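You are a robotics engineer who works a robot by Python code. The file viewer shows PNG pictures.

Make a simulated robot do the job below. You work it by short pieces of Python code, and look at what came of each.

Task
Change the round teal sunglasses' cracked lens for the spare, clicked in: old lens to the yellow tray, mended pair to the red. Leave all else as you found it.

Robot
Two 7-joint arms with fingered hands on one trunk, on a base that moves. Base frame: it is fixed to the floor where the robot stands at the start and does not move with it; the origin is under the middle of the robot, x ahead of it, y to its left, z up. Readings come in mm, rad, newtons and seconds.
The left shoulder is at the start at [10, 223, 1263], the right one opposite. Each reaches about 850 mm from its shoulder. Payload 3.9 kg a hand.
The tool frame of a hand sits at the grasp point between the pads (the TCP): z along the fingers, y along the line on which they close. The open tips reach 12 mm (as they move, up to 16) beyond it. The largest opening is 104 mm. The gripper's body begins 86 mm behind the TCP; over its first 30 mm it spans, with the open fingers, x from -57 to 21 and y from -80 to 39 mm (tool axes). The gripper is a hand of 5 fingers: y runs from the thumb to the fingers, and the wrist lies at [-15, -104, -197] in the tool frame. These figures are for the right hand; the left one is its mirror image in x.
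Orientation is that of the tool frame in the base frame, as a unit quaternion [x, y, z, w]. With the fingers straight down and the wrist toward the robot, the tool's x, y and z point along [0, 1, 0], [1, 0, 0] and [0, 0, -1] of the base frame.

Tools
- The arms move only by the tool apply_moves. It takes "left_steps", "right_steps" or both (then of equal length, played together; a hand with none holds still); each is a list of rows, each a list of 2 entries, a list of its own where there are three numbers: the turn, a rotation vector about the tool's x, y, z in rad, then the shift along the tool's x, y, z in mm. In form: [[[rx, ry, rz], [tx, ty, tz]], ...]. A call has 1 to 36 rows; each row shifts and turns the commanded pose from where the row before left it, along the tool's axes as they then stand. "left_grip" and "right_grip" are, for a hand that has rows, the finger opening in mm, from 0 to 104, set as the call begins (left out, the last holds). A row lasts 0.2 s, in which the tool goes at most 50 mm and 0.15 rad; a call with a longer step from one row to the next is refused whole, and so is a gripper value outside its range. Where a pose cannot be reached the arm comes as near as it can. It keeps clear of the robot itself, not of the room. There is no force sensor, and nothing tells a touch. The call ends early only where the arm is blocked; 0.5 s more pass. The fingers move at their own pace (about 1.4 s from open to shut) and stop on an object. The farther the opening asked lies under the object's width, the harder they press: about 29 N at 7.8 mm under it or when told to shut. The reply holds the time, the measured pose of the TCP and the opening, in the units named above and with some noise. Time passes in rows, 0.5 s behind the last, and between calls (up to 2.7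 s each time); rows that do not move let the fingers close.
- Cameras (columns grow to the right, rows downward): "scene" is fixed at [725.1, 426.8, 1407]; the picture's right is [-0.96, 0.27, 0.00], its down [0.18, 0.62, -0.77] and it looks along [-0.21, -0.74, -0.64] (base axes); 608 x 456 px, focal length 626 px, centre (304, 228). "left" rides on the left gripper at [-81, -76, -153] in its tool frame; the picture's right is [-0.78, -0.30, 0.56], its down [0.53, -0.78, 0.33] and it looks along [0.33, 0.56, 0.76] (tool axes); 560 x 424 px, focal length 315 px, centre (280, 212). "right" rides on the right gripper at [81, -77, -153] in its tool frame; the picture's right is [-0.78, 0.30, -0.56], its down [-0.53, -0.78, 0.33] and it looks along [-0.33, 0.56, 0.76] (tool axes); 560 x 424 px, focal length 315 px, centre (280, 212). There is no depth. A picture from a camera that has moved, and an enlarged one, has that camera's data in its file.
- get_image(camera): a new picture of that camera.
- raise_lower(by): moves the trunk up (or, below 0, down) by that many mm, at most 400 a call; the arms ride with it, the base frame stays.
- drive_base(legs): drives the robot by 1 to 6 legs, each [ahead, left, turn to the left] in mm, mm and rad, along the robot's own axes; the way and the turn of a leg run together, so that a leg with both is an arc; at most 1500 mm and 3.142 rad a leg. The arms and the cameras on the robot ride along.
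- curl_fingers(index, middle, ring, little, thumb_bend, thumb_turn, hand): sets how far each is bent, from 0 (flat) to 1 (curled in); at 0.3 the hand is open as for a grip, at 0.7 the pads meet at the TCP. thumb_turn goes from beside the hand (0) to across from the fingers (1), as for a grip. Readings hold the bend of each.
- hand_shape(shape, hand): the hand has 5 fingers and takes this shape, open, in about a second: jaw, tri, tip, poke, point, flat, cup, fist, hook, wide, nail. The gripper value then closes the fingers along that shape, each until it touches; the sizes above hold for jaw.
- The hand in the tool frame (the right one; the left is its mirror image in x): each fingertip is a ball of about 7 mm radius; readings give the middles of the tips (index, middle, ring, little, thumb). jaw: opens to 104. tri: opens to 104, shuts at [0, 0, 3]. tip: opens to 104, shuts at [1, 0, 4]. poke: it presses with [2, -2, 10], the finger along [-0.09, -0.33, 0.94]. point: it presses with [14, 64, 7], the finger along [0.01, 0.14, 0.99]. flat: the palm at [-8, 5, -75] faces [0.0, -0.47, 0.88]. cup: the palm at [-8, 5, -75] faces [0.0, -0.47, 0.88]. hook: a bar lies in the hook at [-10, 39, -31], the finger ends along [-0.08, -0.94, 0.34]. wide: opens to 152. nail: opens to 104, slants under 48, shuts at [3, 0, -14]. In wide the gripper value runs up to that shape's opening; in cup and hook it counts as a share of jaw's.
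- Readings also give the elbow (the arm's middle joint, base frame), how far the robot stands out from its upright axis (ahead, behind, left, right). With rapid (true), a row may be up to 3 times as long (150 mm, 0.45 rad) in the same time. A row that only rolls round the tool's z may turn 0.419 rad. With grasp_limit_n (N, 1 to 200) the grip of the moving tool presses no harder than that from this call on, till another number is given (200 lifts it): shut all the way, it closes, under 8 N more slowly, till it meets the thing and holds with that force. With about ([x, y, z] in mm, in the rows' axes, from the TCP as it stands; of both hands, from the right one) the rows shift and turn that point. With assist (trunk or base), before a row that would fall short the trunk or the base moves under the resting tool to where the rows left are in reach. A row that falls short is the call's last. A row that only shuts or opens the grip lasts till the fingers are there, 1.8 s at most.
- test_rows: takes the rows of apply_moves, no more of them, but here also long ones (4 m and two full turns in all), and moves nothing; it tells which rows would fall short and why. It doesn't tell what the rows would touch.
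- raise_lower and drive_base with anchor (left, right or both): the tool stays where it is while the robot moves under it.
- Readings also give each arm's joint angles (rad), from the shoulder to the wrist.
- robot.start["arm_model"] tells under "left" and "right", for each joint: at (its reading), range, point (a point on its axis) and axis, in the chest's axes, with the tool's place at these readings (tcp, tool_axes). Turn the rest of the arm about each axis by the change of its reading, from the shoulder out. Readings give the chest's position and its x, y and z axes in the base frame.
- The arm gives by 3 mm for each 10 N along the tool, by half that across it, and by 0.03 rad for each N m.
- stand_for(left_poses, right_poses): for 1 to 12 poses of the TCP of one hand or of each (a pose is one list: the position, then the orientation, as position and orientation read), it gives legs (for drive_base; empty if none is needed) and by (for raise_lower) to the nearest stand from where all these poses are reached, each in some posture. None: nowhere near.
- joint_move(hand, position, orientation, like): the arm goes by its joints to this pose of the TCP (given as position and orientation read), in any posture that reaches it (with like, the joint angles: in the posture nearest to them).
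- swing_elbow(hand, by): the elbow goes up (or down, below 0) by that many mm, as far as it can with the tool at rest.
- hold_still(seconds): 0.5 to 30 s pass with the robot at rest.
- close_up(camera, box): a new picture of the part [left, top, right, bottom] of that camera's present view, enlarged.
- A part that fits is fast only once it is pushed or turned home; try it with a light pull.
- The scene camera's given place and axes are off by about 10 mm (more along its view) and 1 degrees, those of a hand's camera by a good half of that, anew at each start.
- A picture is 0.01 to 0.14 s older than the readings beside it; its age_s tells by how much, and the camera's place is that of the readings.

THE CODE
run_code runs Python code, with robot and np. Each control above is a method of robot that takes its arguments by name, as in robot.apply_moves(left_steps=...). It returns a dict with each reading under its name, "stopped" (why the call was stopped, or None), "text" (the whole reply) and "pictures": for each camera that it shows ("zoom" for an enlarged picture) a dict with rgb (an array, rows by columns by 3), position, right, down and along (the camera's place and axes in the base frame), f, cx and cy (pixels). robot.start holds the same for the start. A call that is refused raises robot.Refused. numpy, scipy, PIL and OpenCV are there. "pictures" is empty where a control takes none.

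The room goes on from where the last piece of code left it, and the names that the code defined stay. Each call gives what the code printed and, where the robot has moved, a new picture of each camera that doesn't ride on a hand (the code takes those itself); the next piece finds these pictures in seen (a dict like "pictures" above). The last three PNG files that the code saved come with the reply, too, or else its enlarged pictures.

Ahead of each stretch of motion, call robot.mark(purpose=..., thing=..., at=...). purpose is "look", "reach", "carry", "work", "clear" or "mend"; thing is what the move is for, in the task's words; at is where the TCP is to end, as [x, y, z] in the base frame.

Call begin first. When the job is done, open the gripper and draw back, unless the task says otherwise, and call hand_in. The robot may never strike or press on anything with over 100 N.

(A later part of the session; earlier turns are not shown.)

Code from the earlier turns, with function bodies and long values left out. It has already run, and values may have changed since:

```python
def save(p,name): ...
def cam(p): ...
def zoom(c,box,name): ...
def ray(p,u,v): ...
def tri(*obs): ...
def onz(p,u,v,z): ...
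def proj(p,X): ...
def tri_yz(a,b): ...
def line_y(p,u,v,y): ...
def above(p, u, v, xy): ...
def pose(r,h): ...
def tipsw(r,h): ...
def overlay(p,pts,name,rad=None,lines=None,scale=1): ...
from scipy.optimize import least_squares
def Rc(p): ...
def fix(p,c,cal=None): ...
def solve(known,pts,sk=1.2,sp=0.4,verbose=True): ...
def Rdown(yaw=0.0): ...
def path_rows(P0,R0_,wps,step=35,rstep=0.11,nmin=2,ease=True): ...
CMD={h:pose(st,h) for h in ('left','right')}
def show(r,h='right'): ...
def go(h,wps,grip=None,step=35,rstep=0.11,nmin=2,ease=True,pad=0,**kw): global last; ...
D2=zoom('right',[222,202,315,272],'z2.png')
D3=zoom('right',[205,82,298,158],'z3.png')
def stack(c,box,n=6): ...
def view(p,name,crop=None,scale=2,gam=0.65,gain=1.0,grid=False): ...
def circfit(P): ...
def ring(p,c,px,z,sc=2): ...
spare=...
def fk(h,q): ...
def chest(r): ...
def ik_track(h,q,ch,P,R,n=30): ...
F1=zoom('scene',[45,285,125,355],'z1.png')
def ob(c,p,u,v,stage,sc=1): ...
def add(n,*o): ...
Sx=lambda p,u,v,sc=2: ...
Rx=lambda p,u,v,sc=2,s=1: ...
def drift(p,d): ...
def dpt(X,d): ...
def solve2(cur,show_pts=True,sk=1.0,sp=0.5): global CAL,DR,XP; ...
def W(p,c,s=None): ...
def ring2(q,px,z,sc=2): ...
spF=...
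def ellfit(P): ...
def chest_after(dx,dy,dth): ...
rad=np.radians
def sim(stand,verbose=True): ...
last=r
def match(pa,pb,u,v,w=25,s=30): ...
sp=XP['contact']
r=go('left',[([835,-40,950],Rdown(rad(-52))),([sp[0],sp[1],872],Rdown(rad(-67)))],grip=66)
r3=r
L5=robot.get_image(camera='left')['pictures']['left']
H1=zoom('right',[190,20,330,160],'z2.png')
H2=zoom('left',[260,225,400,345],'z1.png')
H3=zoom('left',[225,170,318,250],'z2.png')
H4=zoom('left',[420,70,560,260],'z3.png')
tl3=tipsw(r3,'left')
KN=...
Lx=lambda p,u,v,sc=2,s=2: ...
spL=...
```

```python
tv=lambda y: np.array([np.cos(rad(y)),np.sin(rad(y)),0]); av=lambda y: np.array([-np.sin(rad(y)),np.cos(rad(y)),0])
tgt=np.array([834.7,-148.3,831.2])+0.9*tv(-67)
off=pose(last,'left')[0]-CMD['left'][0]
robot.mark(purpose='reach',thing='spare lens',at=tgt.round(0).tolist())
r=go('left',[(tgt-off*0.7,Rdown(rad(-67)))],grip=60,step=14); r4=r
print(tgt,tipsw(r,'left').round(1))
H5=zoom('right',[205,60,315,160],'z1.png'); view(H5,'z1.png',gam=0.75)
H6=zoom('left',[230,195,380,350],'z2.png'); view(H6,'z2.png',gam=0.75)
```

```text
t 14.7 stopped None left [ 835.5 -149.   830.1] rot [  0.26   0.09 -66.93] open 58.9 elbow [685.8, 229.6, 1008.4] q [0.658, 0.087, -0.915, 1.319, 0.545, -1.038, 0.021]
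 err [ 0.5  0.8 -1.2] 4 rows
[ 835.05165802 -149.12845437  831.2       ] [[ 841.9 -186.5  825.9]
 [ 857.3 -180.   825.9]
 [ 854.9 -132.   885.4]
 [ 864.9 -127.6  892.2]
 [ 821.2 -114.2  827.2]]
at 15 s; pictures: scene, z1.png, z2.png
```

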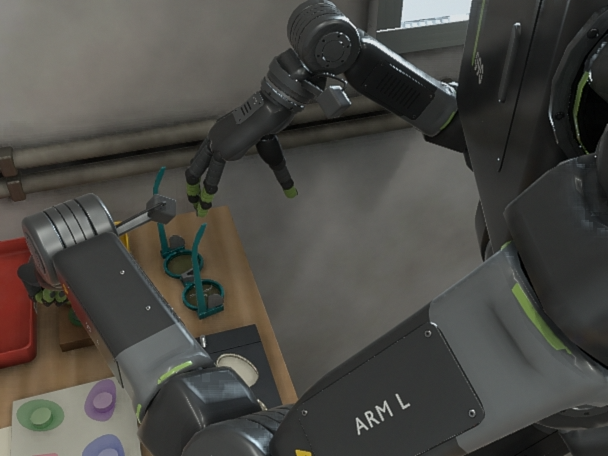

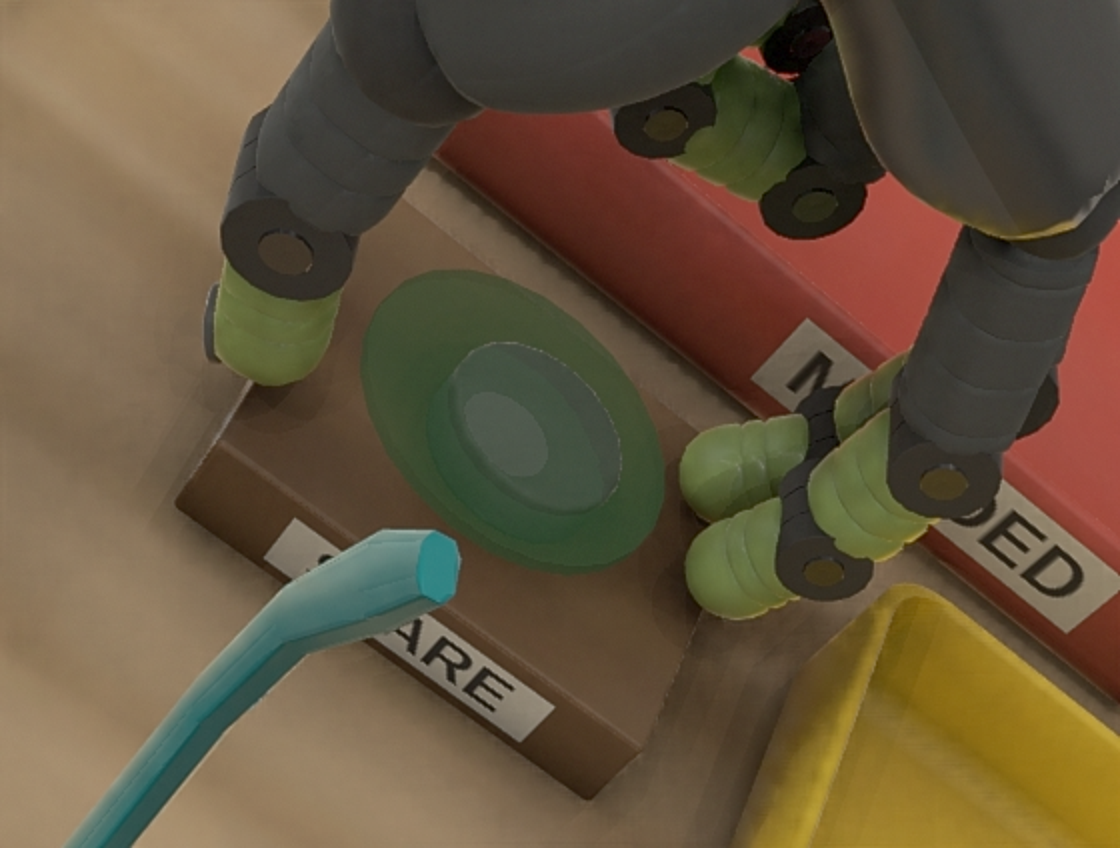

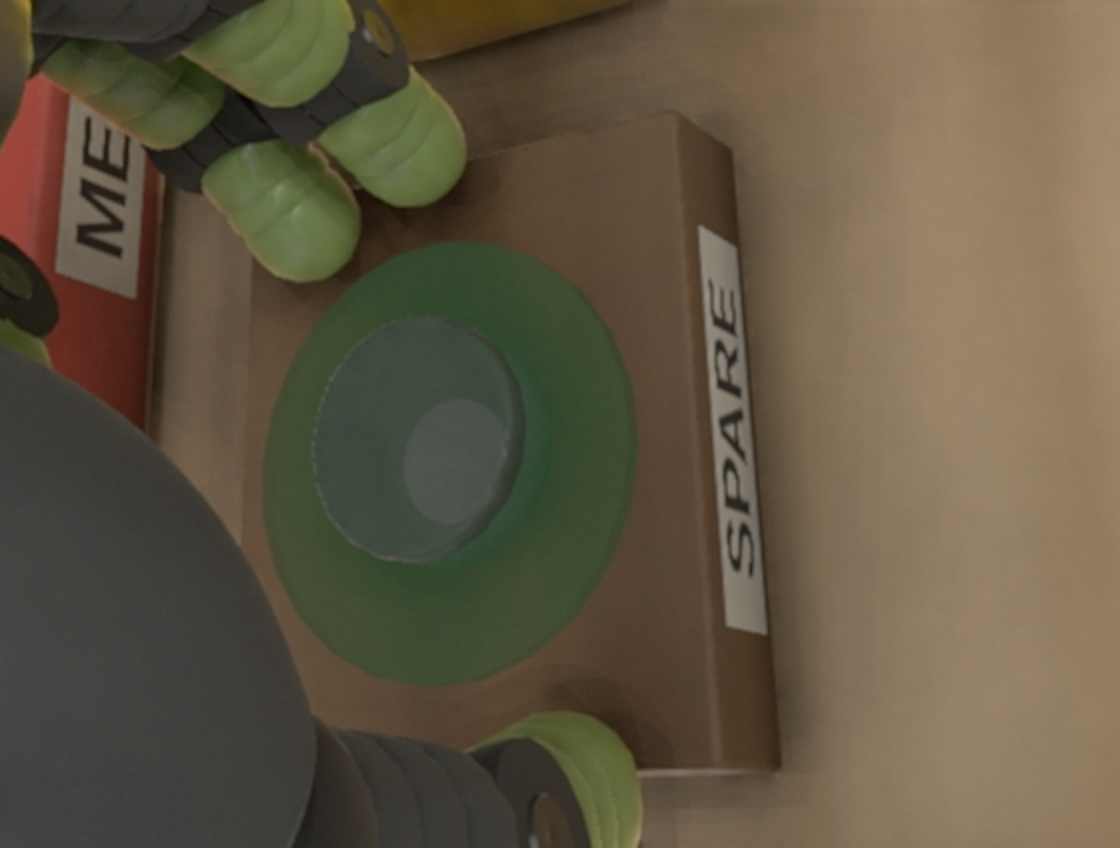

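```python
a,b=W(H5,'right'),W(H6,'left')
for n,(p,q) in dict(idx=((733,571),(410,149)),mid=((727,471),(302,224)),th=((273,328),(560,795)),contact=((506,434),(457,461))).items():
    print(n,tri((a,p[0]/2,p[1]/2),(b,q[0]/2,q[1]/2)))
e5=[(361,360),(372,315),(405,280),(450,270),(510,280),(570,318),(620,370),(652,425),(665,485),(650,535),(615,565),(560,574),(490,552),(430,508),(385,445),(366,400)]
e6=[(263,480),(272,400),(305,335),(355,278),(410,248),(470,241),(530,255),(585,295),(622,355),(637,430),(630,500),(608,570),(565,630),(510,670),(440,686),(380,678),(320,640),(280,570)]
for z in (826,827,828,829): print(z,circfit(ring2(a,e5,z))[:2],circfit(ring2(b,e6,z))[:2])
```

```text
idx (array([ 838.7, -185.1,  827.9]), [0.1, 0.1])
mid (array([ 852.1, -177.1,  830.4]), [0.0, 0.0])
th (array([ 817.2, -114.6,  829.9]), [0.4, 0.4])
contact (array([ 830. , -147.4,  829.3]), [0.2, 0.2])
826 (array([ 837.29, -148.02]), np.float64(24.63)) (array([ 834.94, -149.36]), np.float64(24.41))
827 (array([ 836.14, -147.89]), np.float64(24.54)) (array([ 834.27, -149.13]), np.float64(24.26))
828 (array([ 834.99, -147.77]), np.float64(24.45)) (array([ 833.6 , -148.91]), np.float64(24.1))
829 (array([ 833.84, -147.65]), np.float64(24.35)) (array([ 832.93, -148.69]), np.float64(23.95))
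at 15 s; pictures: none, as the robot has not moved
```

```python
H7=zoom('scene',[15,262,116,338],'z1.png')
q=W(H7,'scene'); q['rgb']=(255*np.clip(H7['rgb']*1.8/255,0,1)**0.7).astype(np.uint8)
circ=lambda c,r,n=48: [np.array(c)+[r*np.cos(t),r*np.sin(t),0] for t in np.linspace(0,2*np.pi,n)]
overlay(q,tipsw(r4,'left')[[0,1,4]],'z1.png',7,lines=[circ([834.7,-148.3,827.7],24.2)],scale=2)
q=W(H5,'right'); overlay(q,tipsw(r4,'left')[[0,1,4]],'z2.png',7,lines=[circ([834.7,-148.3,827.7],24.2)],scale=2)
q=W(H6,'left'); overlay(q,tipsw(r4,'left')[[0,1,4]],'z3.png',7,lines=[circ([834.7,-148.3,827.7],24.2)],scale=2)
```

```text
at 15 s; pictures: z1.png, z2.png, z3.png
```

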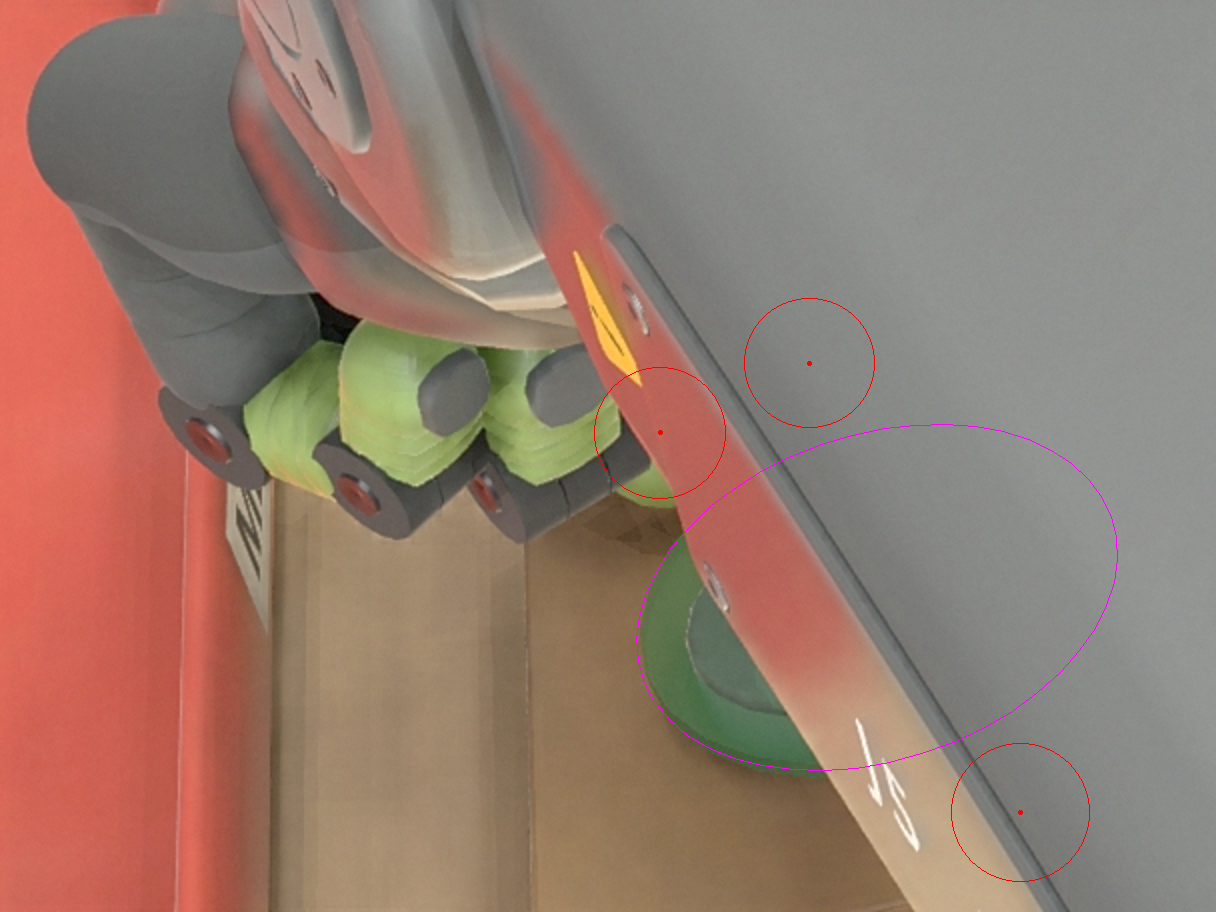

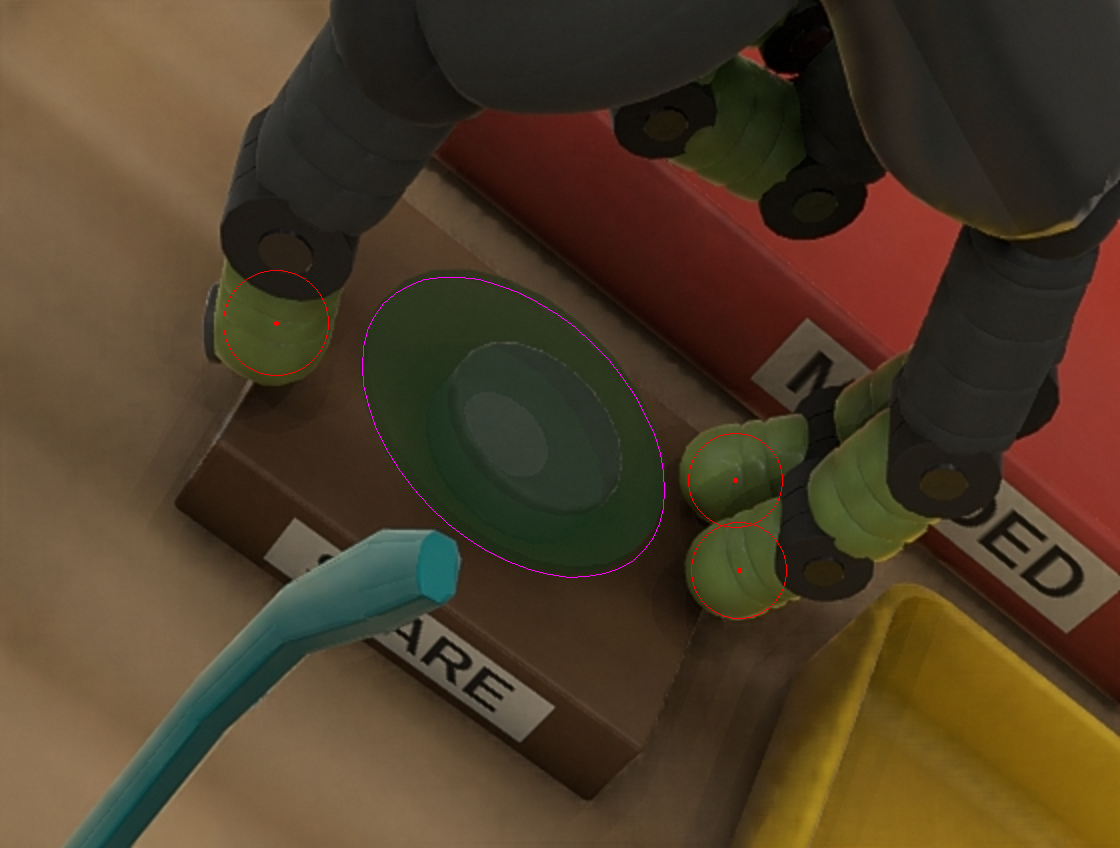

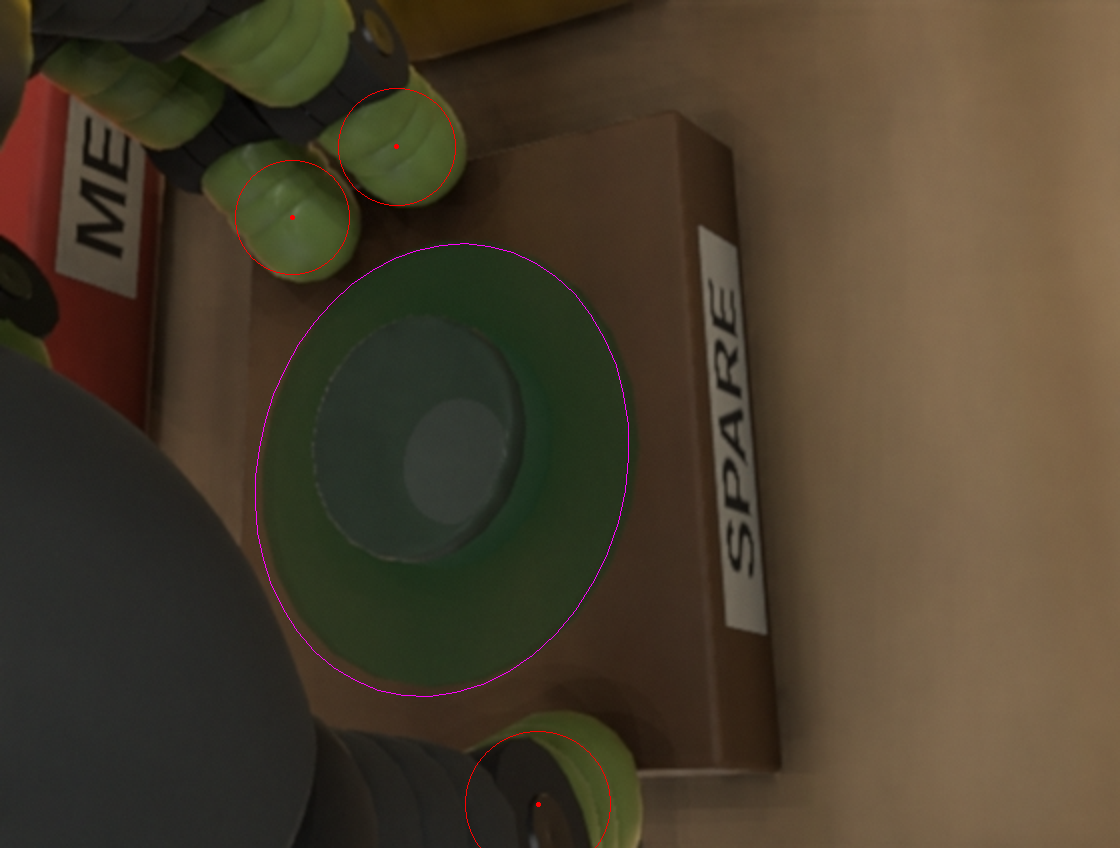

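```python
r=robot.apply_moves(left_steps=[[[0,0,0],[0,0,0]]],left_grip=38,grasp_limit_n=7); last=r; show(r,'left'); print(r['left_fingertips'],r['left_bend'])
H5=zoom('right',[205,60,315,160],'z1.png'); view(H5,'z1.png',gam=0.75)
H6=zoom('left',[230,195,380,350],'z2.png'); view(H6,'z2.png',gam=0.75)
```

```text
t 16.0 stopped None left [ 834.8 -148.8  830.3] rot [  0.26  -0.09 -66.93] open 38.4 elbow [684.8, 229.9, 1010.4] q [0.658, 0.087, -0.915, 1.321, 0.543, -1.037, 0.023]
[[-8.7, 24.0, 3.6], [9.1, 24.2, 3.1], [25.1, -6.9, -59.8], [36.2, -6.6, -66.8], [-1.0, -26.7, 1.8]] [0.57, 0.57, 0.98, 0.99, 0.54, 1.0]
at 17 s; pictures: scene, z1.png, z2.png
```

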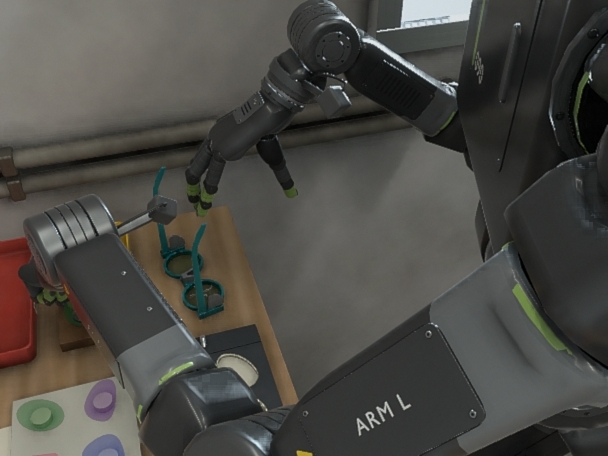

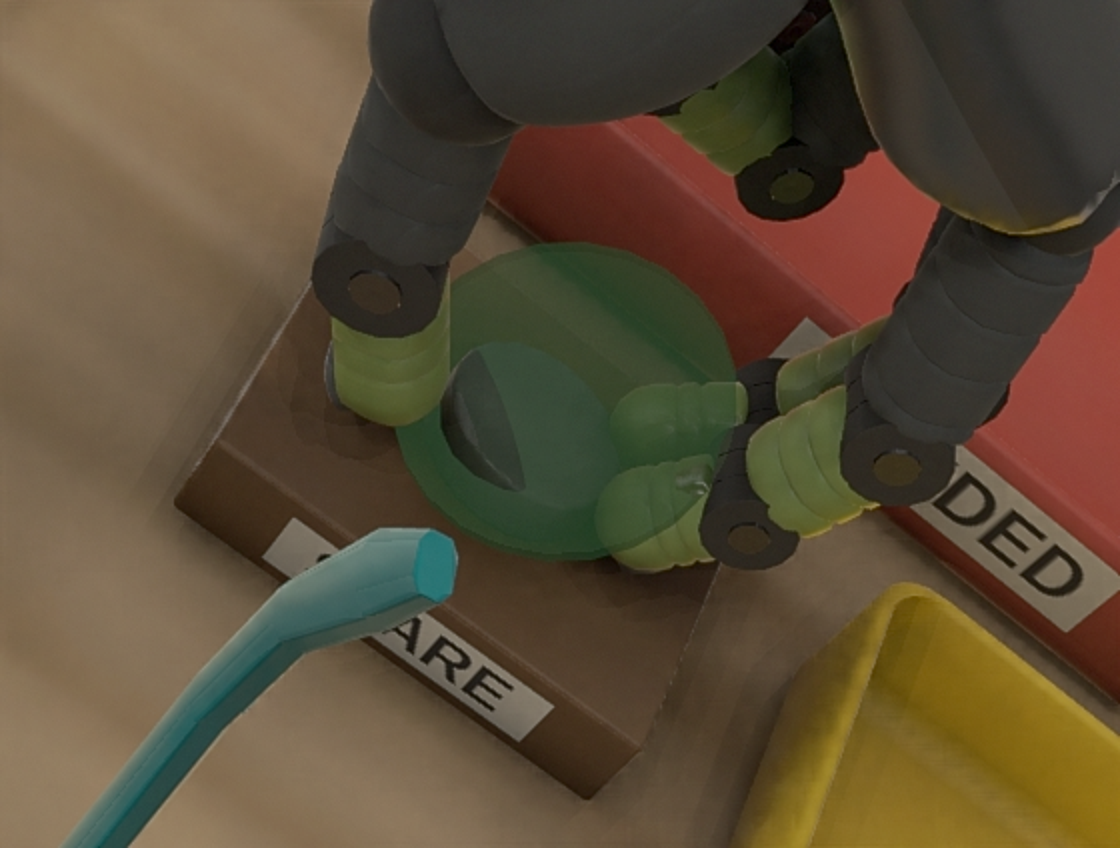

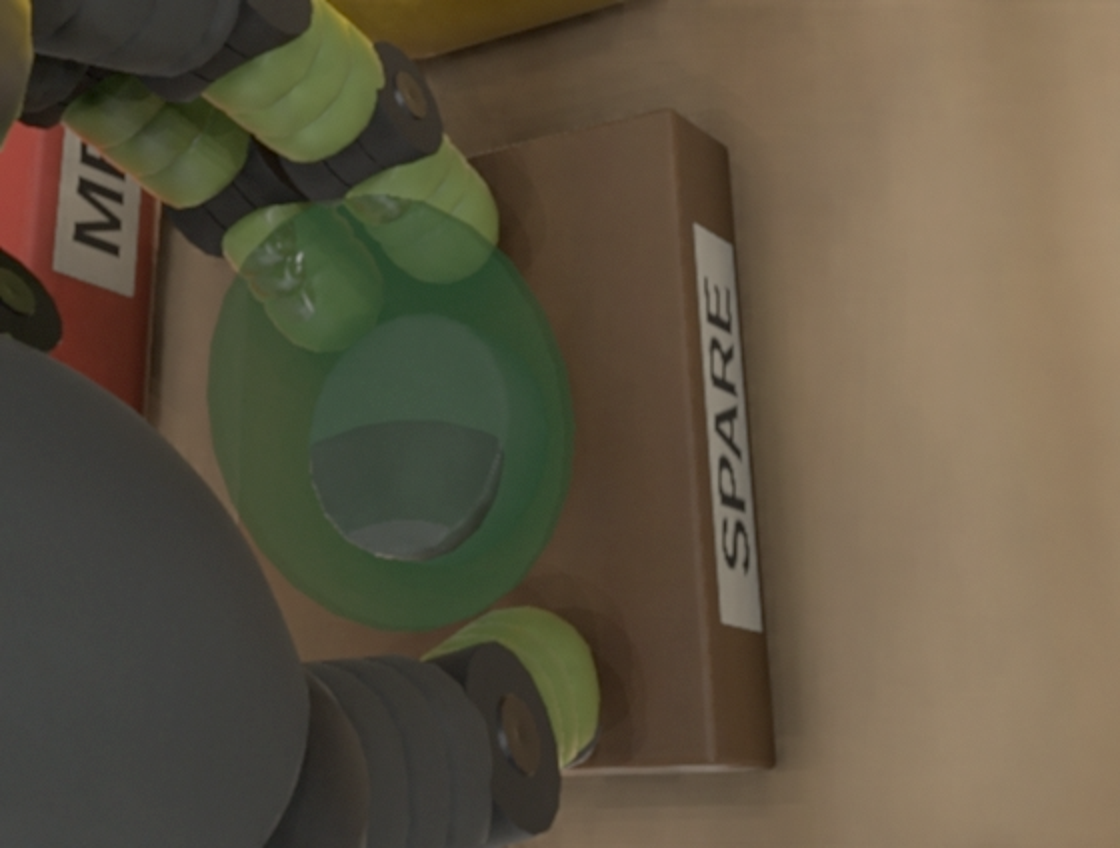

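```python
r5=last
def fitlens(obs,x0,R=24.3):
    def f(x):
        n=np.array([x[3],x[4],1.]);n/=np.linalg.norm(n); out=[]
        for q,px in obs:
            for u,v in px:
                o,d=ray(q,u/2,v/2); X=o+d*((x[:3]-o)@n)/(d@n); out.append(np.linalg.norm(X-x[:3])-R)
        return np.array(out)
    s=least_squares(f,x0); n=np.array([s.x[3],s.x[4],1.]);n/=np.linalg.norm(n)
    return s.x[:3].round(1),n.round(3),np.degrees(np.arccos(n[2])).round(1),s.fun.std().round(2)
e5b=[(460,272),(510,249),(570,241),(630,253),(685,282),(718,325),(735,375),(660,530),(610,553),(550,558),(490,545),(435,508),(402,460),(395,430)]
e6b=[(207,390),(215,325),(240,275),(330,203),(390,194),(450,213),(505,258),(550,325),(573,410),(568,480),(545,545),(500,600),(440,630),(370,628),(300,595),(250,535),(220,460)]
a,b=W(H5,'right'),W(H6,'left')
c_,n_,ti,rms=fitlens([(a,e5b),(b,e6b)],[840,-155,830,0,0.3]); print(c_,n_,ti,rms)
print(fitlens([(a,e5b)],[840,-155,830,0,0.3]),fitlens([(b,e6b)],[840,-155,830,0,0.3]))
for X in tipsw(r5,'left')[[0,1,4]]:
    d=X-c_; h=d@n_; print(X.round(1),'axial',h.round(1),'radial',np.linalg.norm(d-h*n_).round(1))
H7=zoom('scene',[15,262,116,338],'z1.png'); view(H7,'z1.png',gain=1.8)
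```

```text
[ 836.3 -152.1  834.7] [-0.311  0.434  0.846] 32.3 2.26
(array([ 840.3, -151.4,  832. ]), array([-0.412,  0.42 ,  0.808]), np.float64(36.1), np.float64(0.13)) (array([ 840.7, -155. ,  827.9]), array([-0.01 ,  0.335,  0.942]), np.float64(19.6), np.float64(0.19))
[ 836.2 -174.3  826.6] axial -16.4 radial 17.0
[ 852.7 -167.5  827.2] axial -18.1 radial 15.3
[ 823.4 -124.6  828.5] axial 10.7 radial 29.1
at 17 s; pictures: z1.png
```

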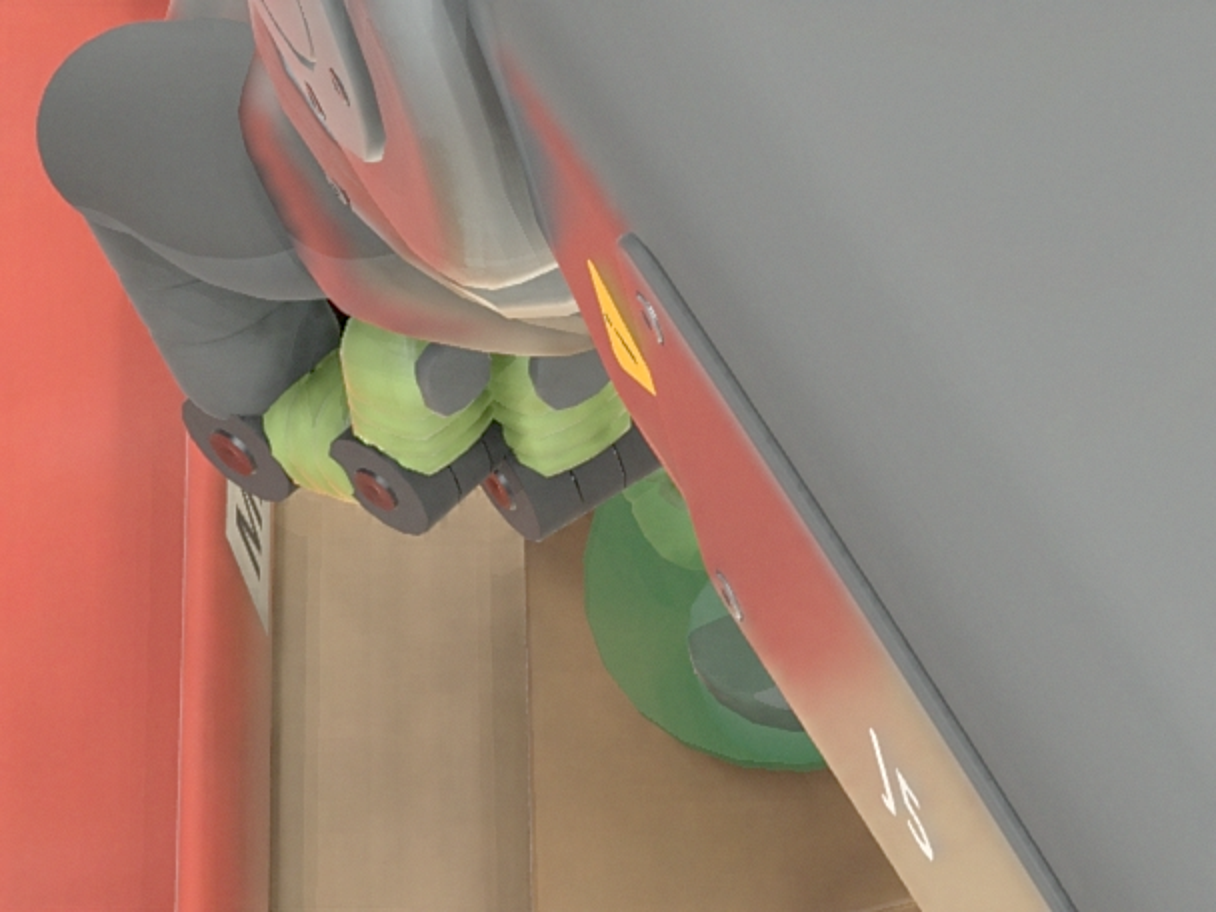

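```python
H5=zoom('right',[205,60,315,160],'z1.png'); view(H5,'z1.png',gam=0.65)
H6=zoom('left',[230,195,380,350],'z2.png'); view(H6,'z2.png',gam=0.65)
```

```text
at 17 s; pictures: z1.png, z2.png
```

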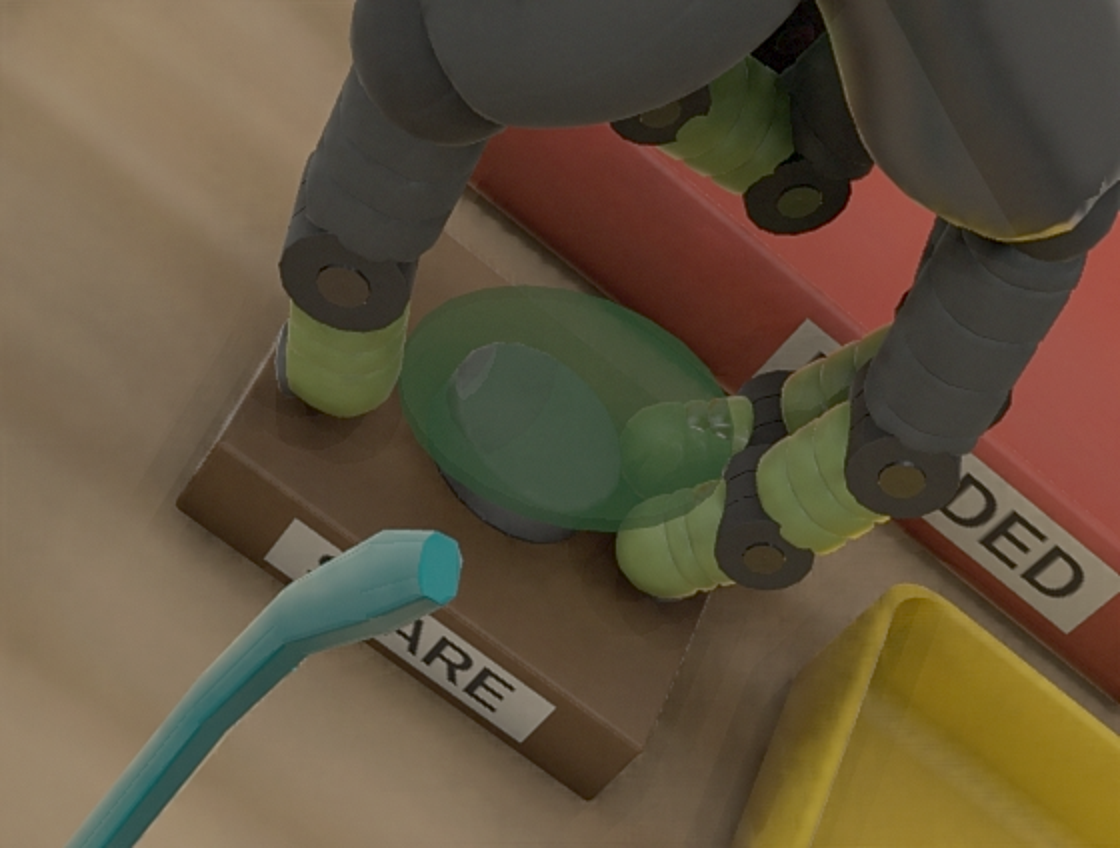

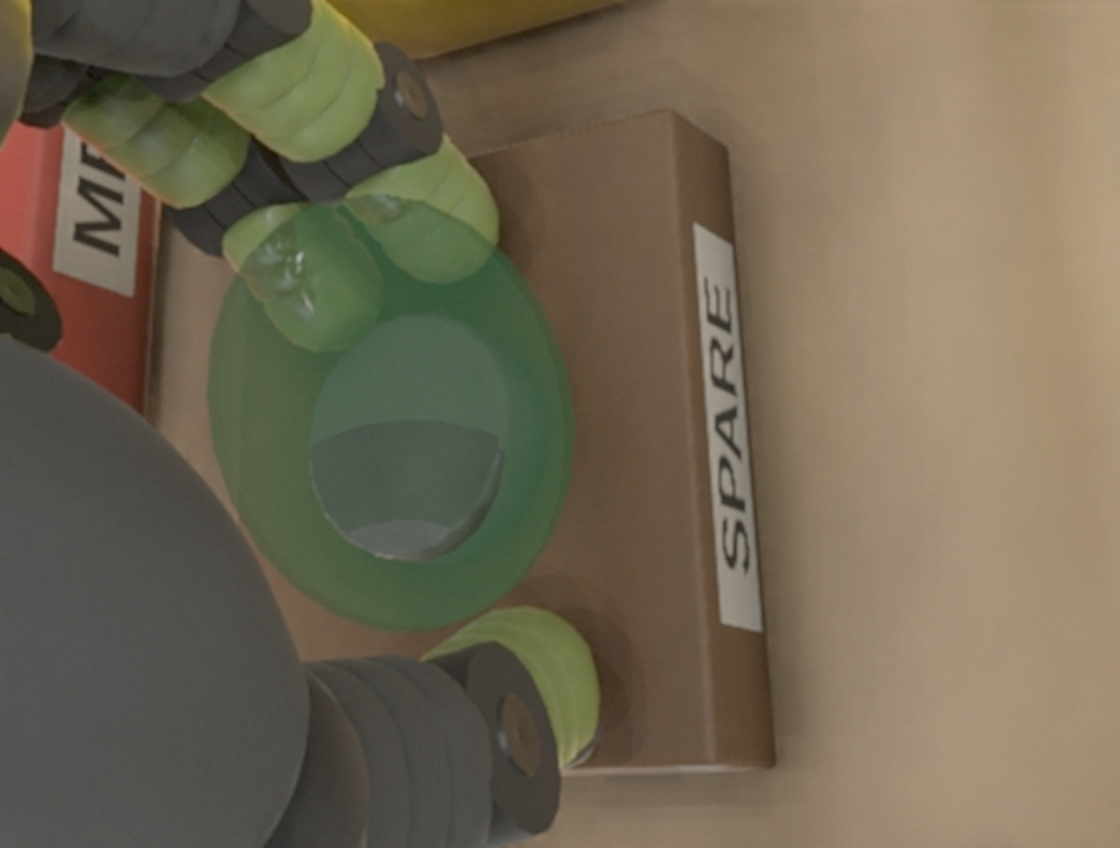

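```python
e5c=[(400,375),(408,335),(440,303),(490,287),(545,286),(600,297),(655,320),(700,355),(730,392),(700,510),(660,526),(610,530),(550,521),(495,498),(445,462),(412,420)]
a,b=W(H5,'right'),W(H6,'left')
c_,n_,ti,rms=fitlens([(a,e5c),(b,e6b)],[840,-155,830,0,0.3]); print(c_,n_,ti,rms)
print(fitlens([(a,e5c)],[840,-155,830,0,0.3]))
for X in tipsw(r5,'left')[[0,1,4]]:
    d=X-c_; h=d@n_; print(X.round(1),'axial',h.round(1),'radial',np.linalg.norm(d-h*n_).round(1))
padc=ring2(W(H2,'left'),[(303,430),(320,365),(365,312),(425,292),(485,305),(530,350),(552,420),(535,495),(490,550),(430,572),(365,558),(320,505)],824); print(circfit(padc))
pc=np.r_[circfit(padc)[0],824]
hs=[((p-c_)@n_) for p in circ(pc,14)]; print('pad rim axial max',max(hs))
```

```text
[ 834.7 -152.4  836.9] [0.038 0.335 0.942] 19.7 0.82
(array([ 835.1, -152.1,  836.7]), array([0.019, 0.333, 0.943]), np.float64(19.5), np.float64(0.11))
[ 836.2 -174.3  826.6] axial -16.9 radial 17.3
[ 852.7 -167.5  827.2] axial -13.5 radial 21.5
[ 823.4 -124.6  828.5] axial 1.0 radial 31.1
(array([ 840.5 , -151.58]), np.float64(14.21), array([ 0.1,  0.2,  0.1, -0.2, -0.2, -0.1,  0.2,  0.1,  0.1, -0.1, -0. ,
       -0.2]))
pad rim axial max -6.93700313929088
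at 17 s; pictures: none, as the robot has not moved
```

```python
def circ3(c,n,r,k=60):
    n=np.array(n,float);n/=np.linalg.norm(n);u=np.cross(n,[0,1,0]);u/=np.linalg.norm(u);v=np.cross(n,u)
    return [np.array(c)+r*(np.cos(t)*u+np.sin(t)*v) for t in np.linspace(0,2*np.pi,k)]
def bright(p,c,g=1.5,s=None):
    q=W(p,c,s); q['rgb']=(255*np.clip(p['rgb'].astype(float)*g/255,0,1)**0.7).astype(np.uint8); return q
Ls=[circ3([835.1,-152.1,836.7],[0.019,0.333,0.943],24.3),circ3([840.7,-155,827.9],[-0.01,0.335,0.942],24.3)]
H8=robot.get_image(camera='left')['pictures']['left']
print(H6['position'],H8['position'],H6['age_s'],H8['age_s'])
overlay(bright(H5,'right'),tipsw(r5,'left')[[0,1,4]],'z1.png',7,lines=Ls,scale=2)
overlay(bright(H6,'left'),tipsw(r5,'left')[[0,1,4]],'z2.png',7,lines=Ls,scale=2)
H7=zoom('scene',[15,262,116,338],'z3.png')
overlay(bright(H7,'scene',1.8),tipsw(r5,'left')[[0,1,4]],'z3.png',7,lines=Ls,scale=2)
```

```text
[ 728.6 -111.1  981.1] [ 728.6 -111.1  981.1] 0.038 0.038
at 17 s; pictures: z1.png, z2.png, z3.png
```

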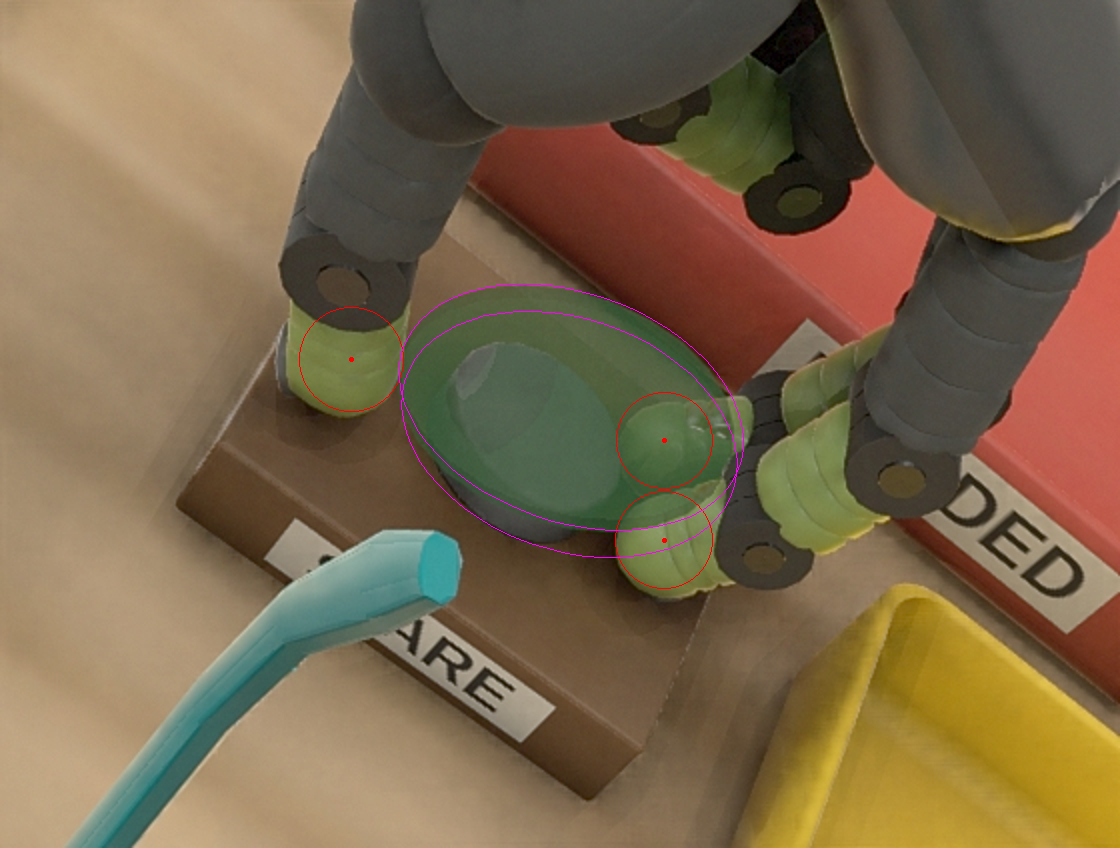

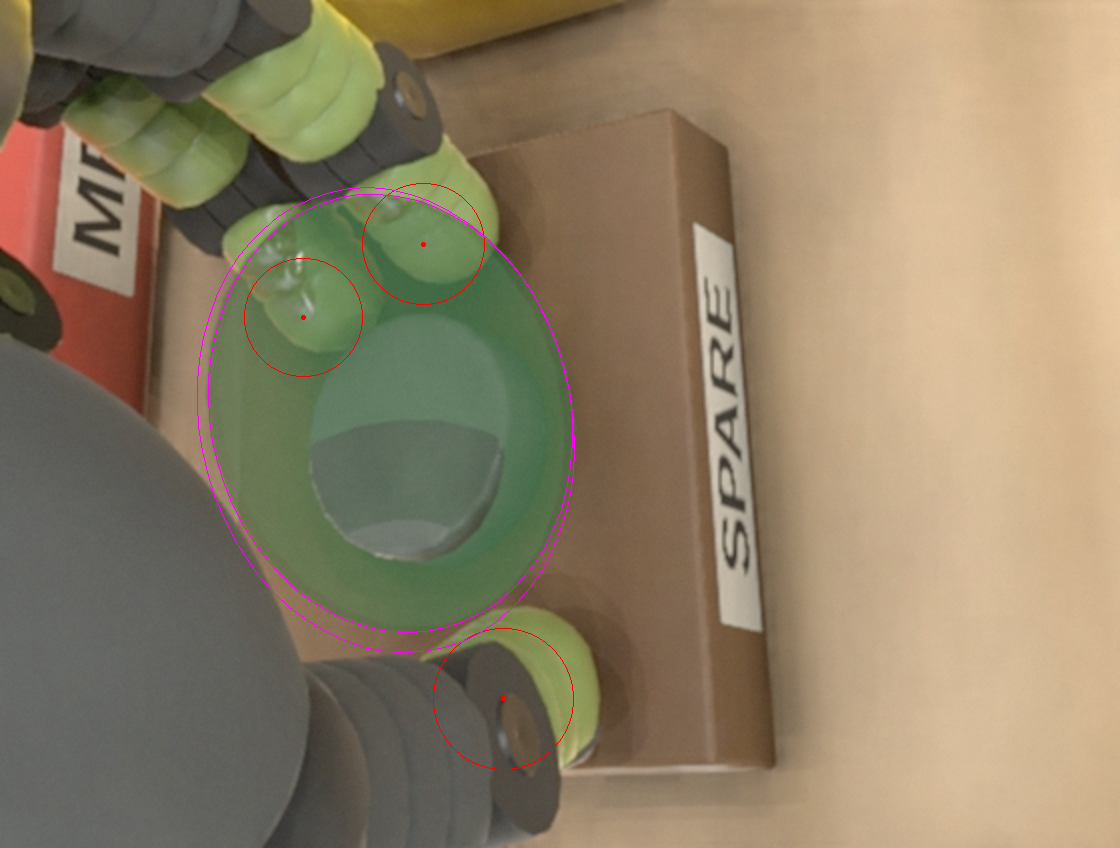

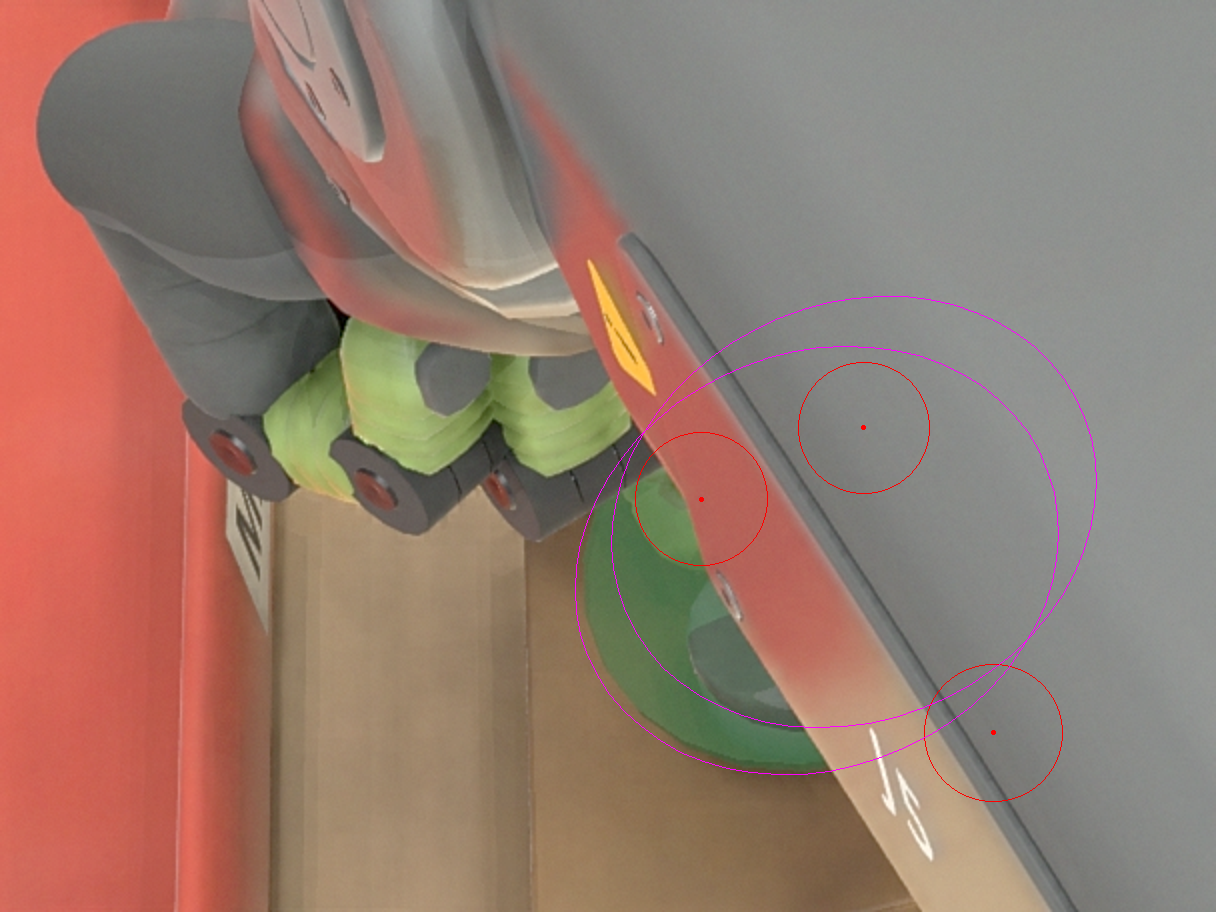

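```python
r=robot.hold_still(seconds=0.5); last=r; r5=r; show(r,'left'); print(r['left_fingertips'],r['right_position'])
H6=zoom('left',[230,195,380,350],'z2.png')
H5=zoom('right',[205,60,315,160],'z1.png')
H7=zoom('scene',[15,262,116,338],'z3.png')
overlay(bright(H5,'right'),tipsw(r5,'left')[[0,1,4]],'z1.png',7,lines=Ls,scale=2)
overlay(bright(H6,'left'),tipsw(r5,'left')[[0,1,4]],'z2.png',7,lines=Ls,scale=2)
overlay(bright(H7,'scene',1.8),tipsw(r5,'left')[[0,1,4]],'z3.png',7,lines=Ls,scale=2)
```

```text
t 17.1 stopped None left [ 834.6 -148.   829.7] rot [  0.26  -0.09 -66.93] open 38.0 elbow [684.0, 233.0, 1012.8] q [0.656, 0.087, -0.916, 1.323, 0.543, -1.037, 0.023]
[[-9.0, 25.8, 4.1], [8.6, 26.1, 4.3], [25.2, -7.3, -55.5], [36.9, -8.1, -62.0], [0.4, -26.4, 2.7]] [616.6, -197.7, 923.0]
at 17 s; pictures: scene, z1.png, z2.png, z3.png
```

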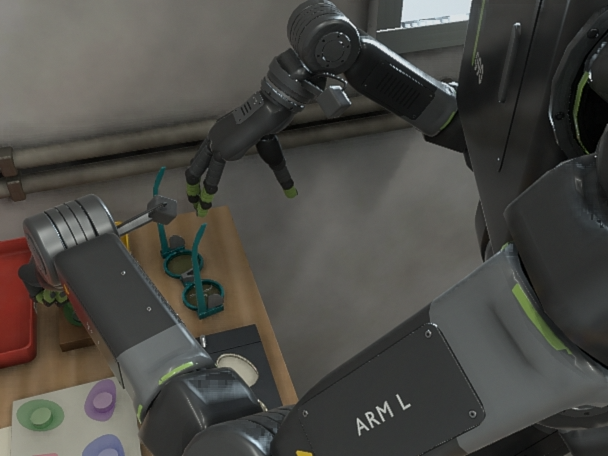

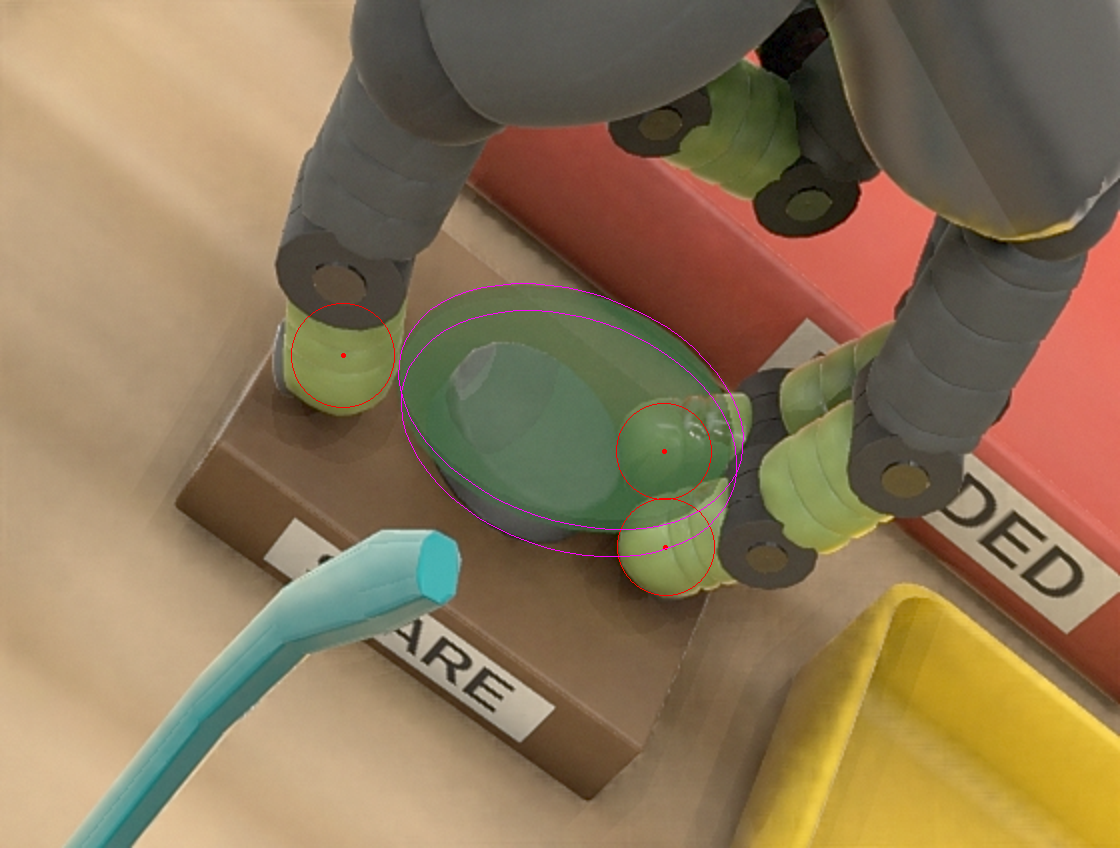

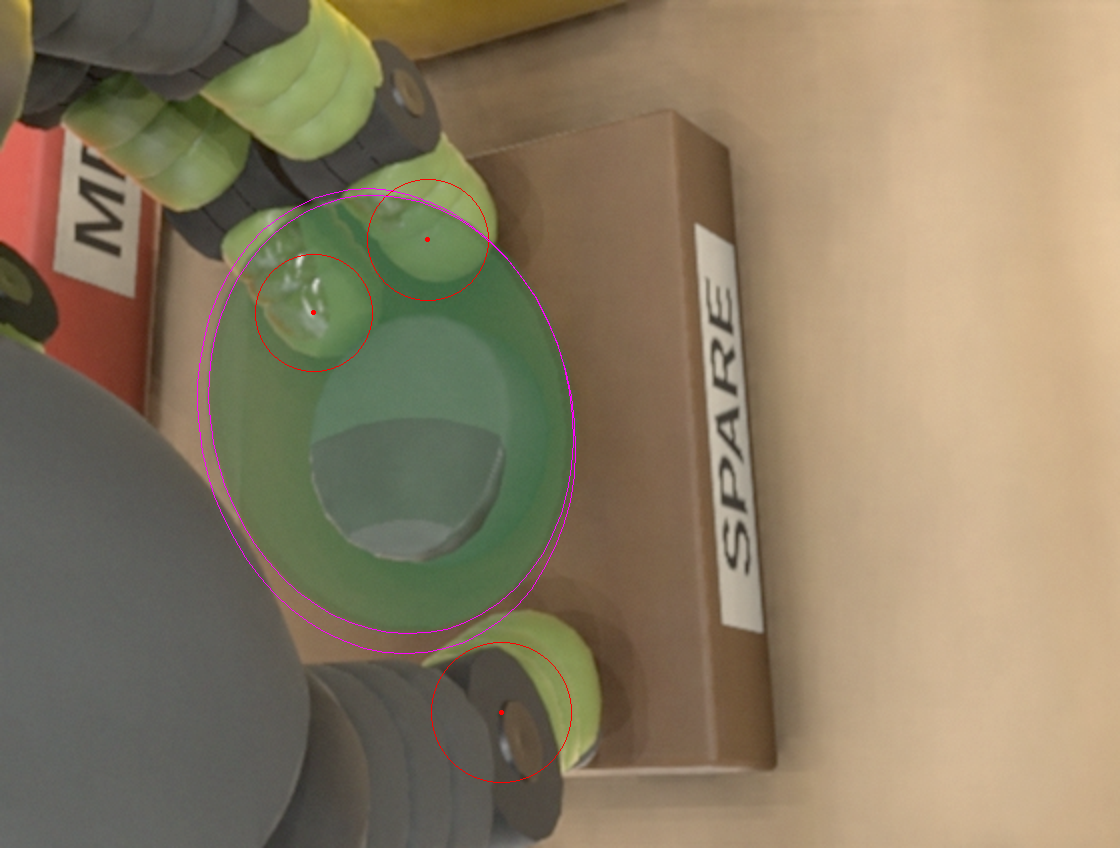

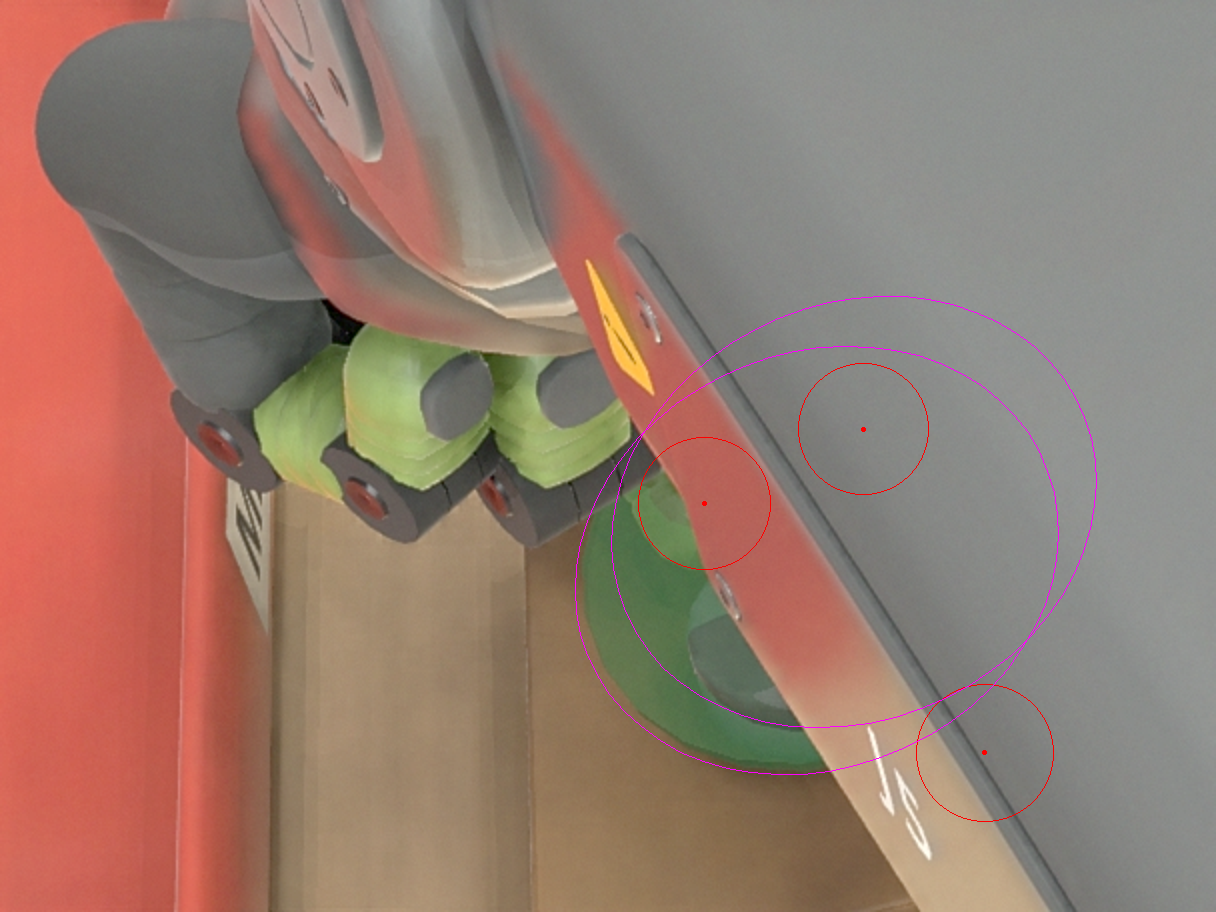

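```python
robot.mark(purpose='mend',thing='spare lens',at=[835,-149,831])
r=robot.apply_moves(left_steps=[[[0,0,0],[0,0,0]]]*3,left_grip=62); last=r; r6=r; show(r,'left'); print(r['left_fingertips'],r['left_bend'])
```

```text
t 18.5 stopped None left [ 834.7 -148.1  829.8] rot [  0.26  -0.09 -66.93] open 60.6 elbow [684.0, 233.0, 1012.8] q [0.656, 0.087, -0.916, 1.323, 0.543, -1.037, 0.023]
[[-9.1, 37.8, 4.5], [9.2, 38.2, 3.9], [24.9, -6.9, -54.6], [36.9, -8.1, -62.0], [0.0, -39.3, 3.6]] [0.46, 0.47, 0.95, 0.96, 0.47, 1.0]
at 19 s; pictures: scene
```

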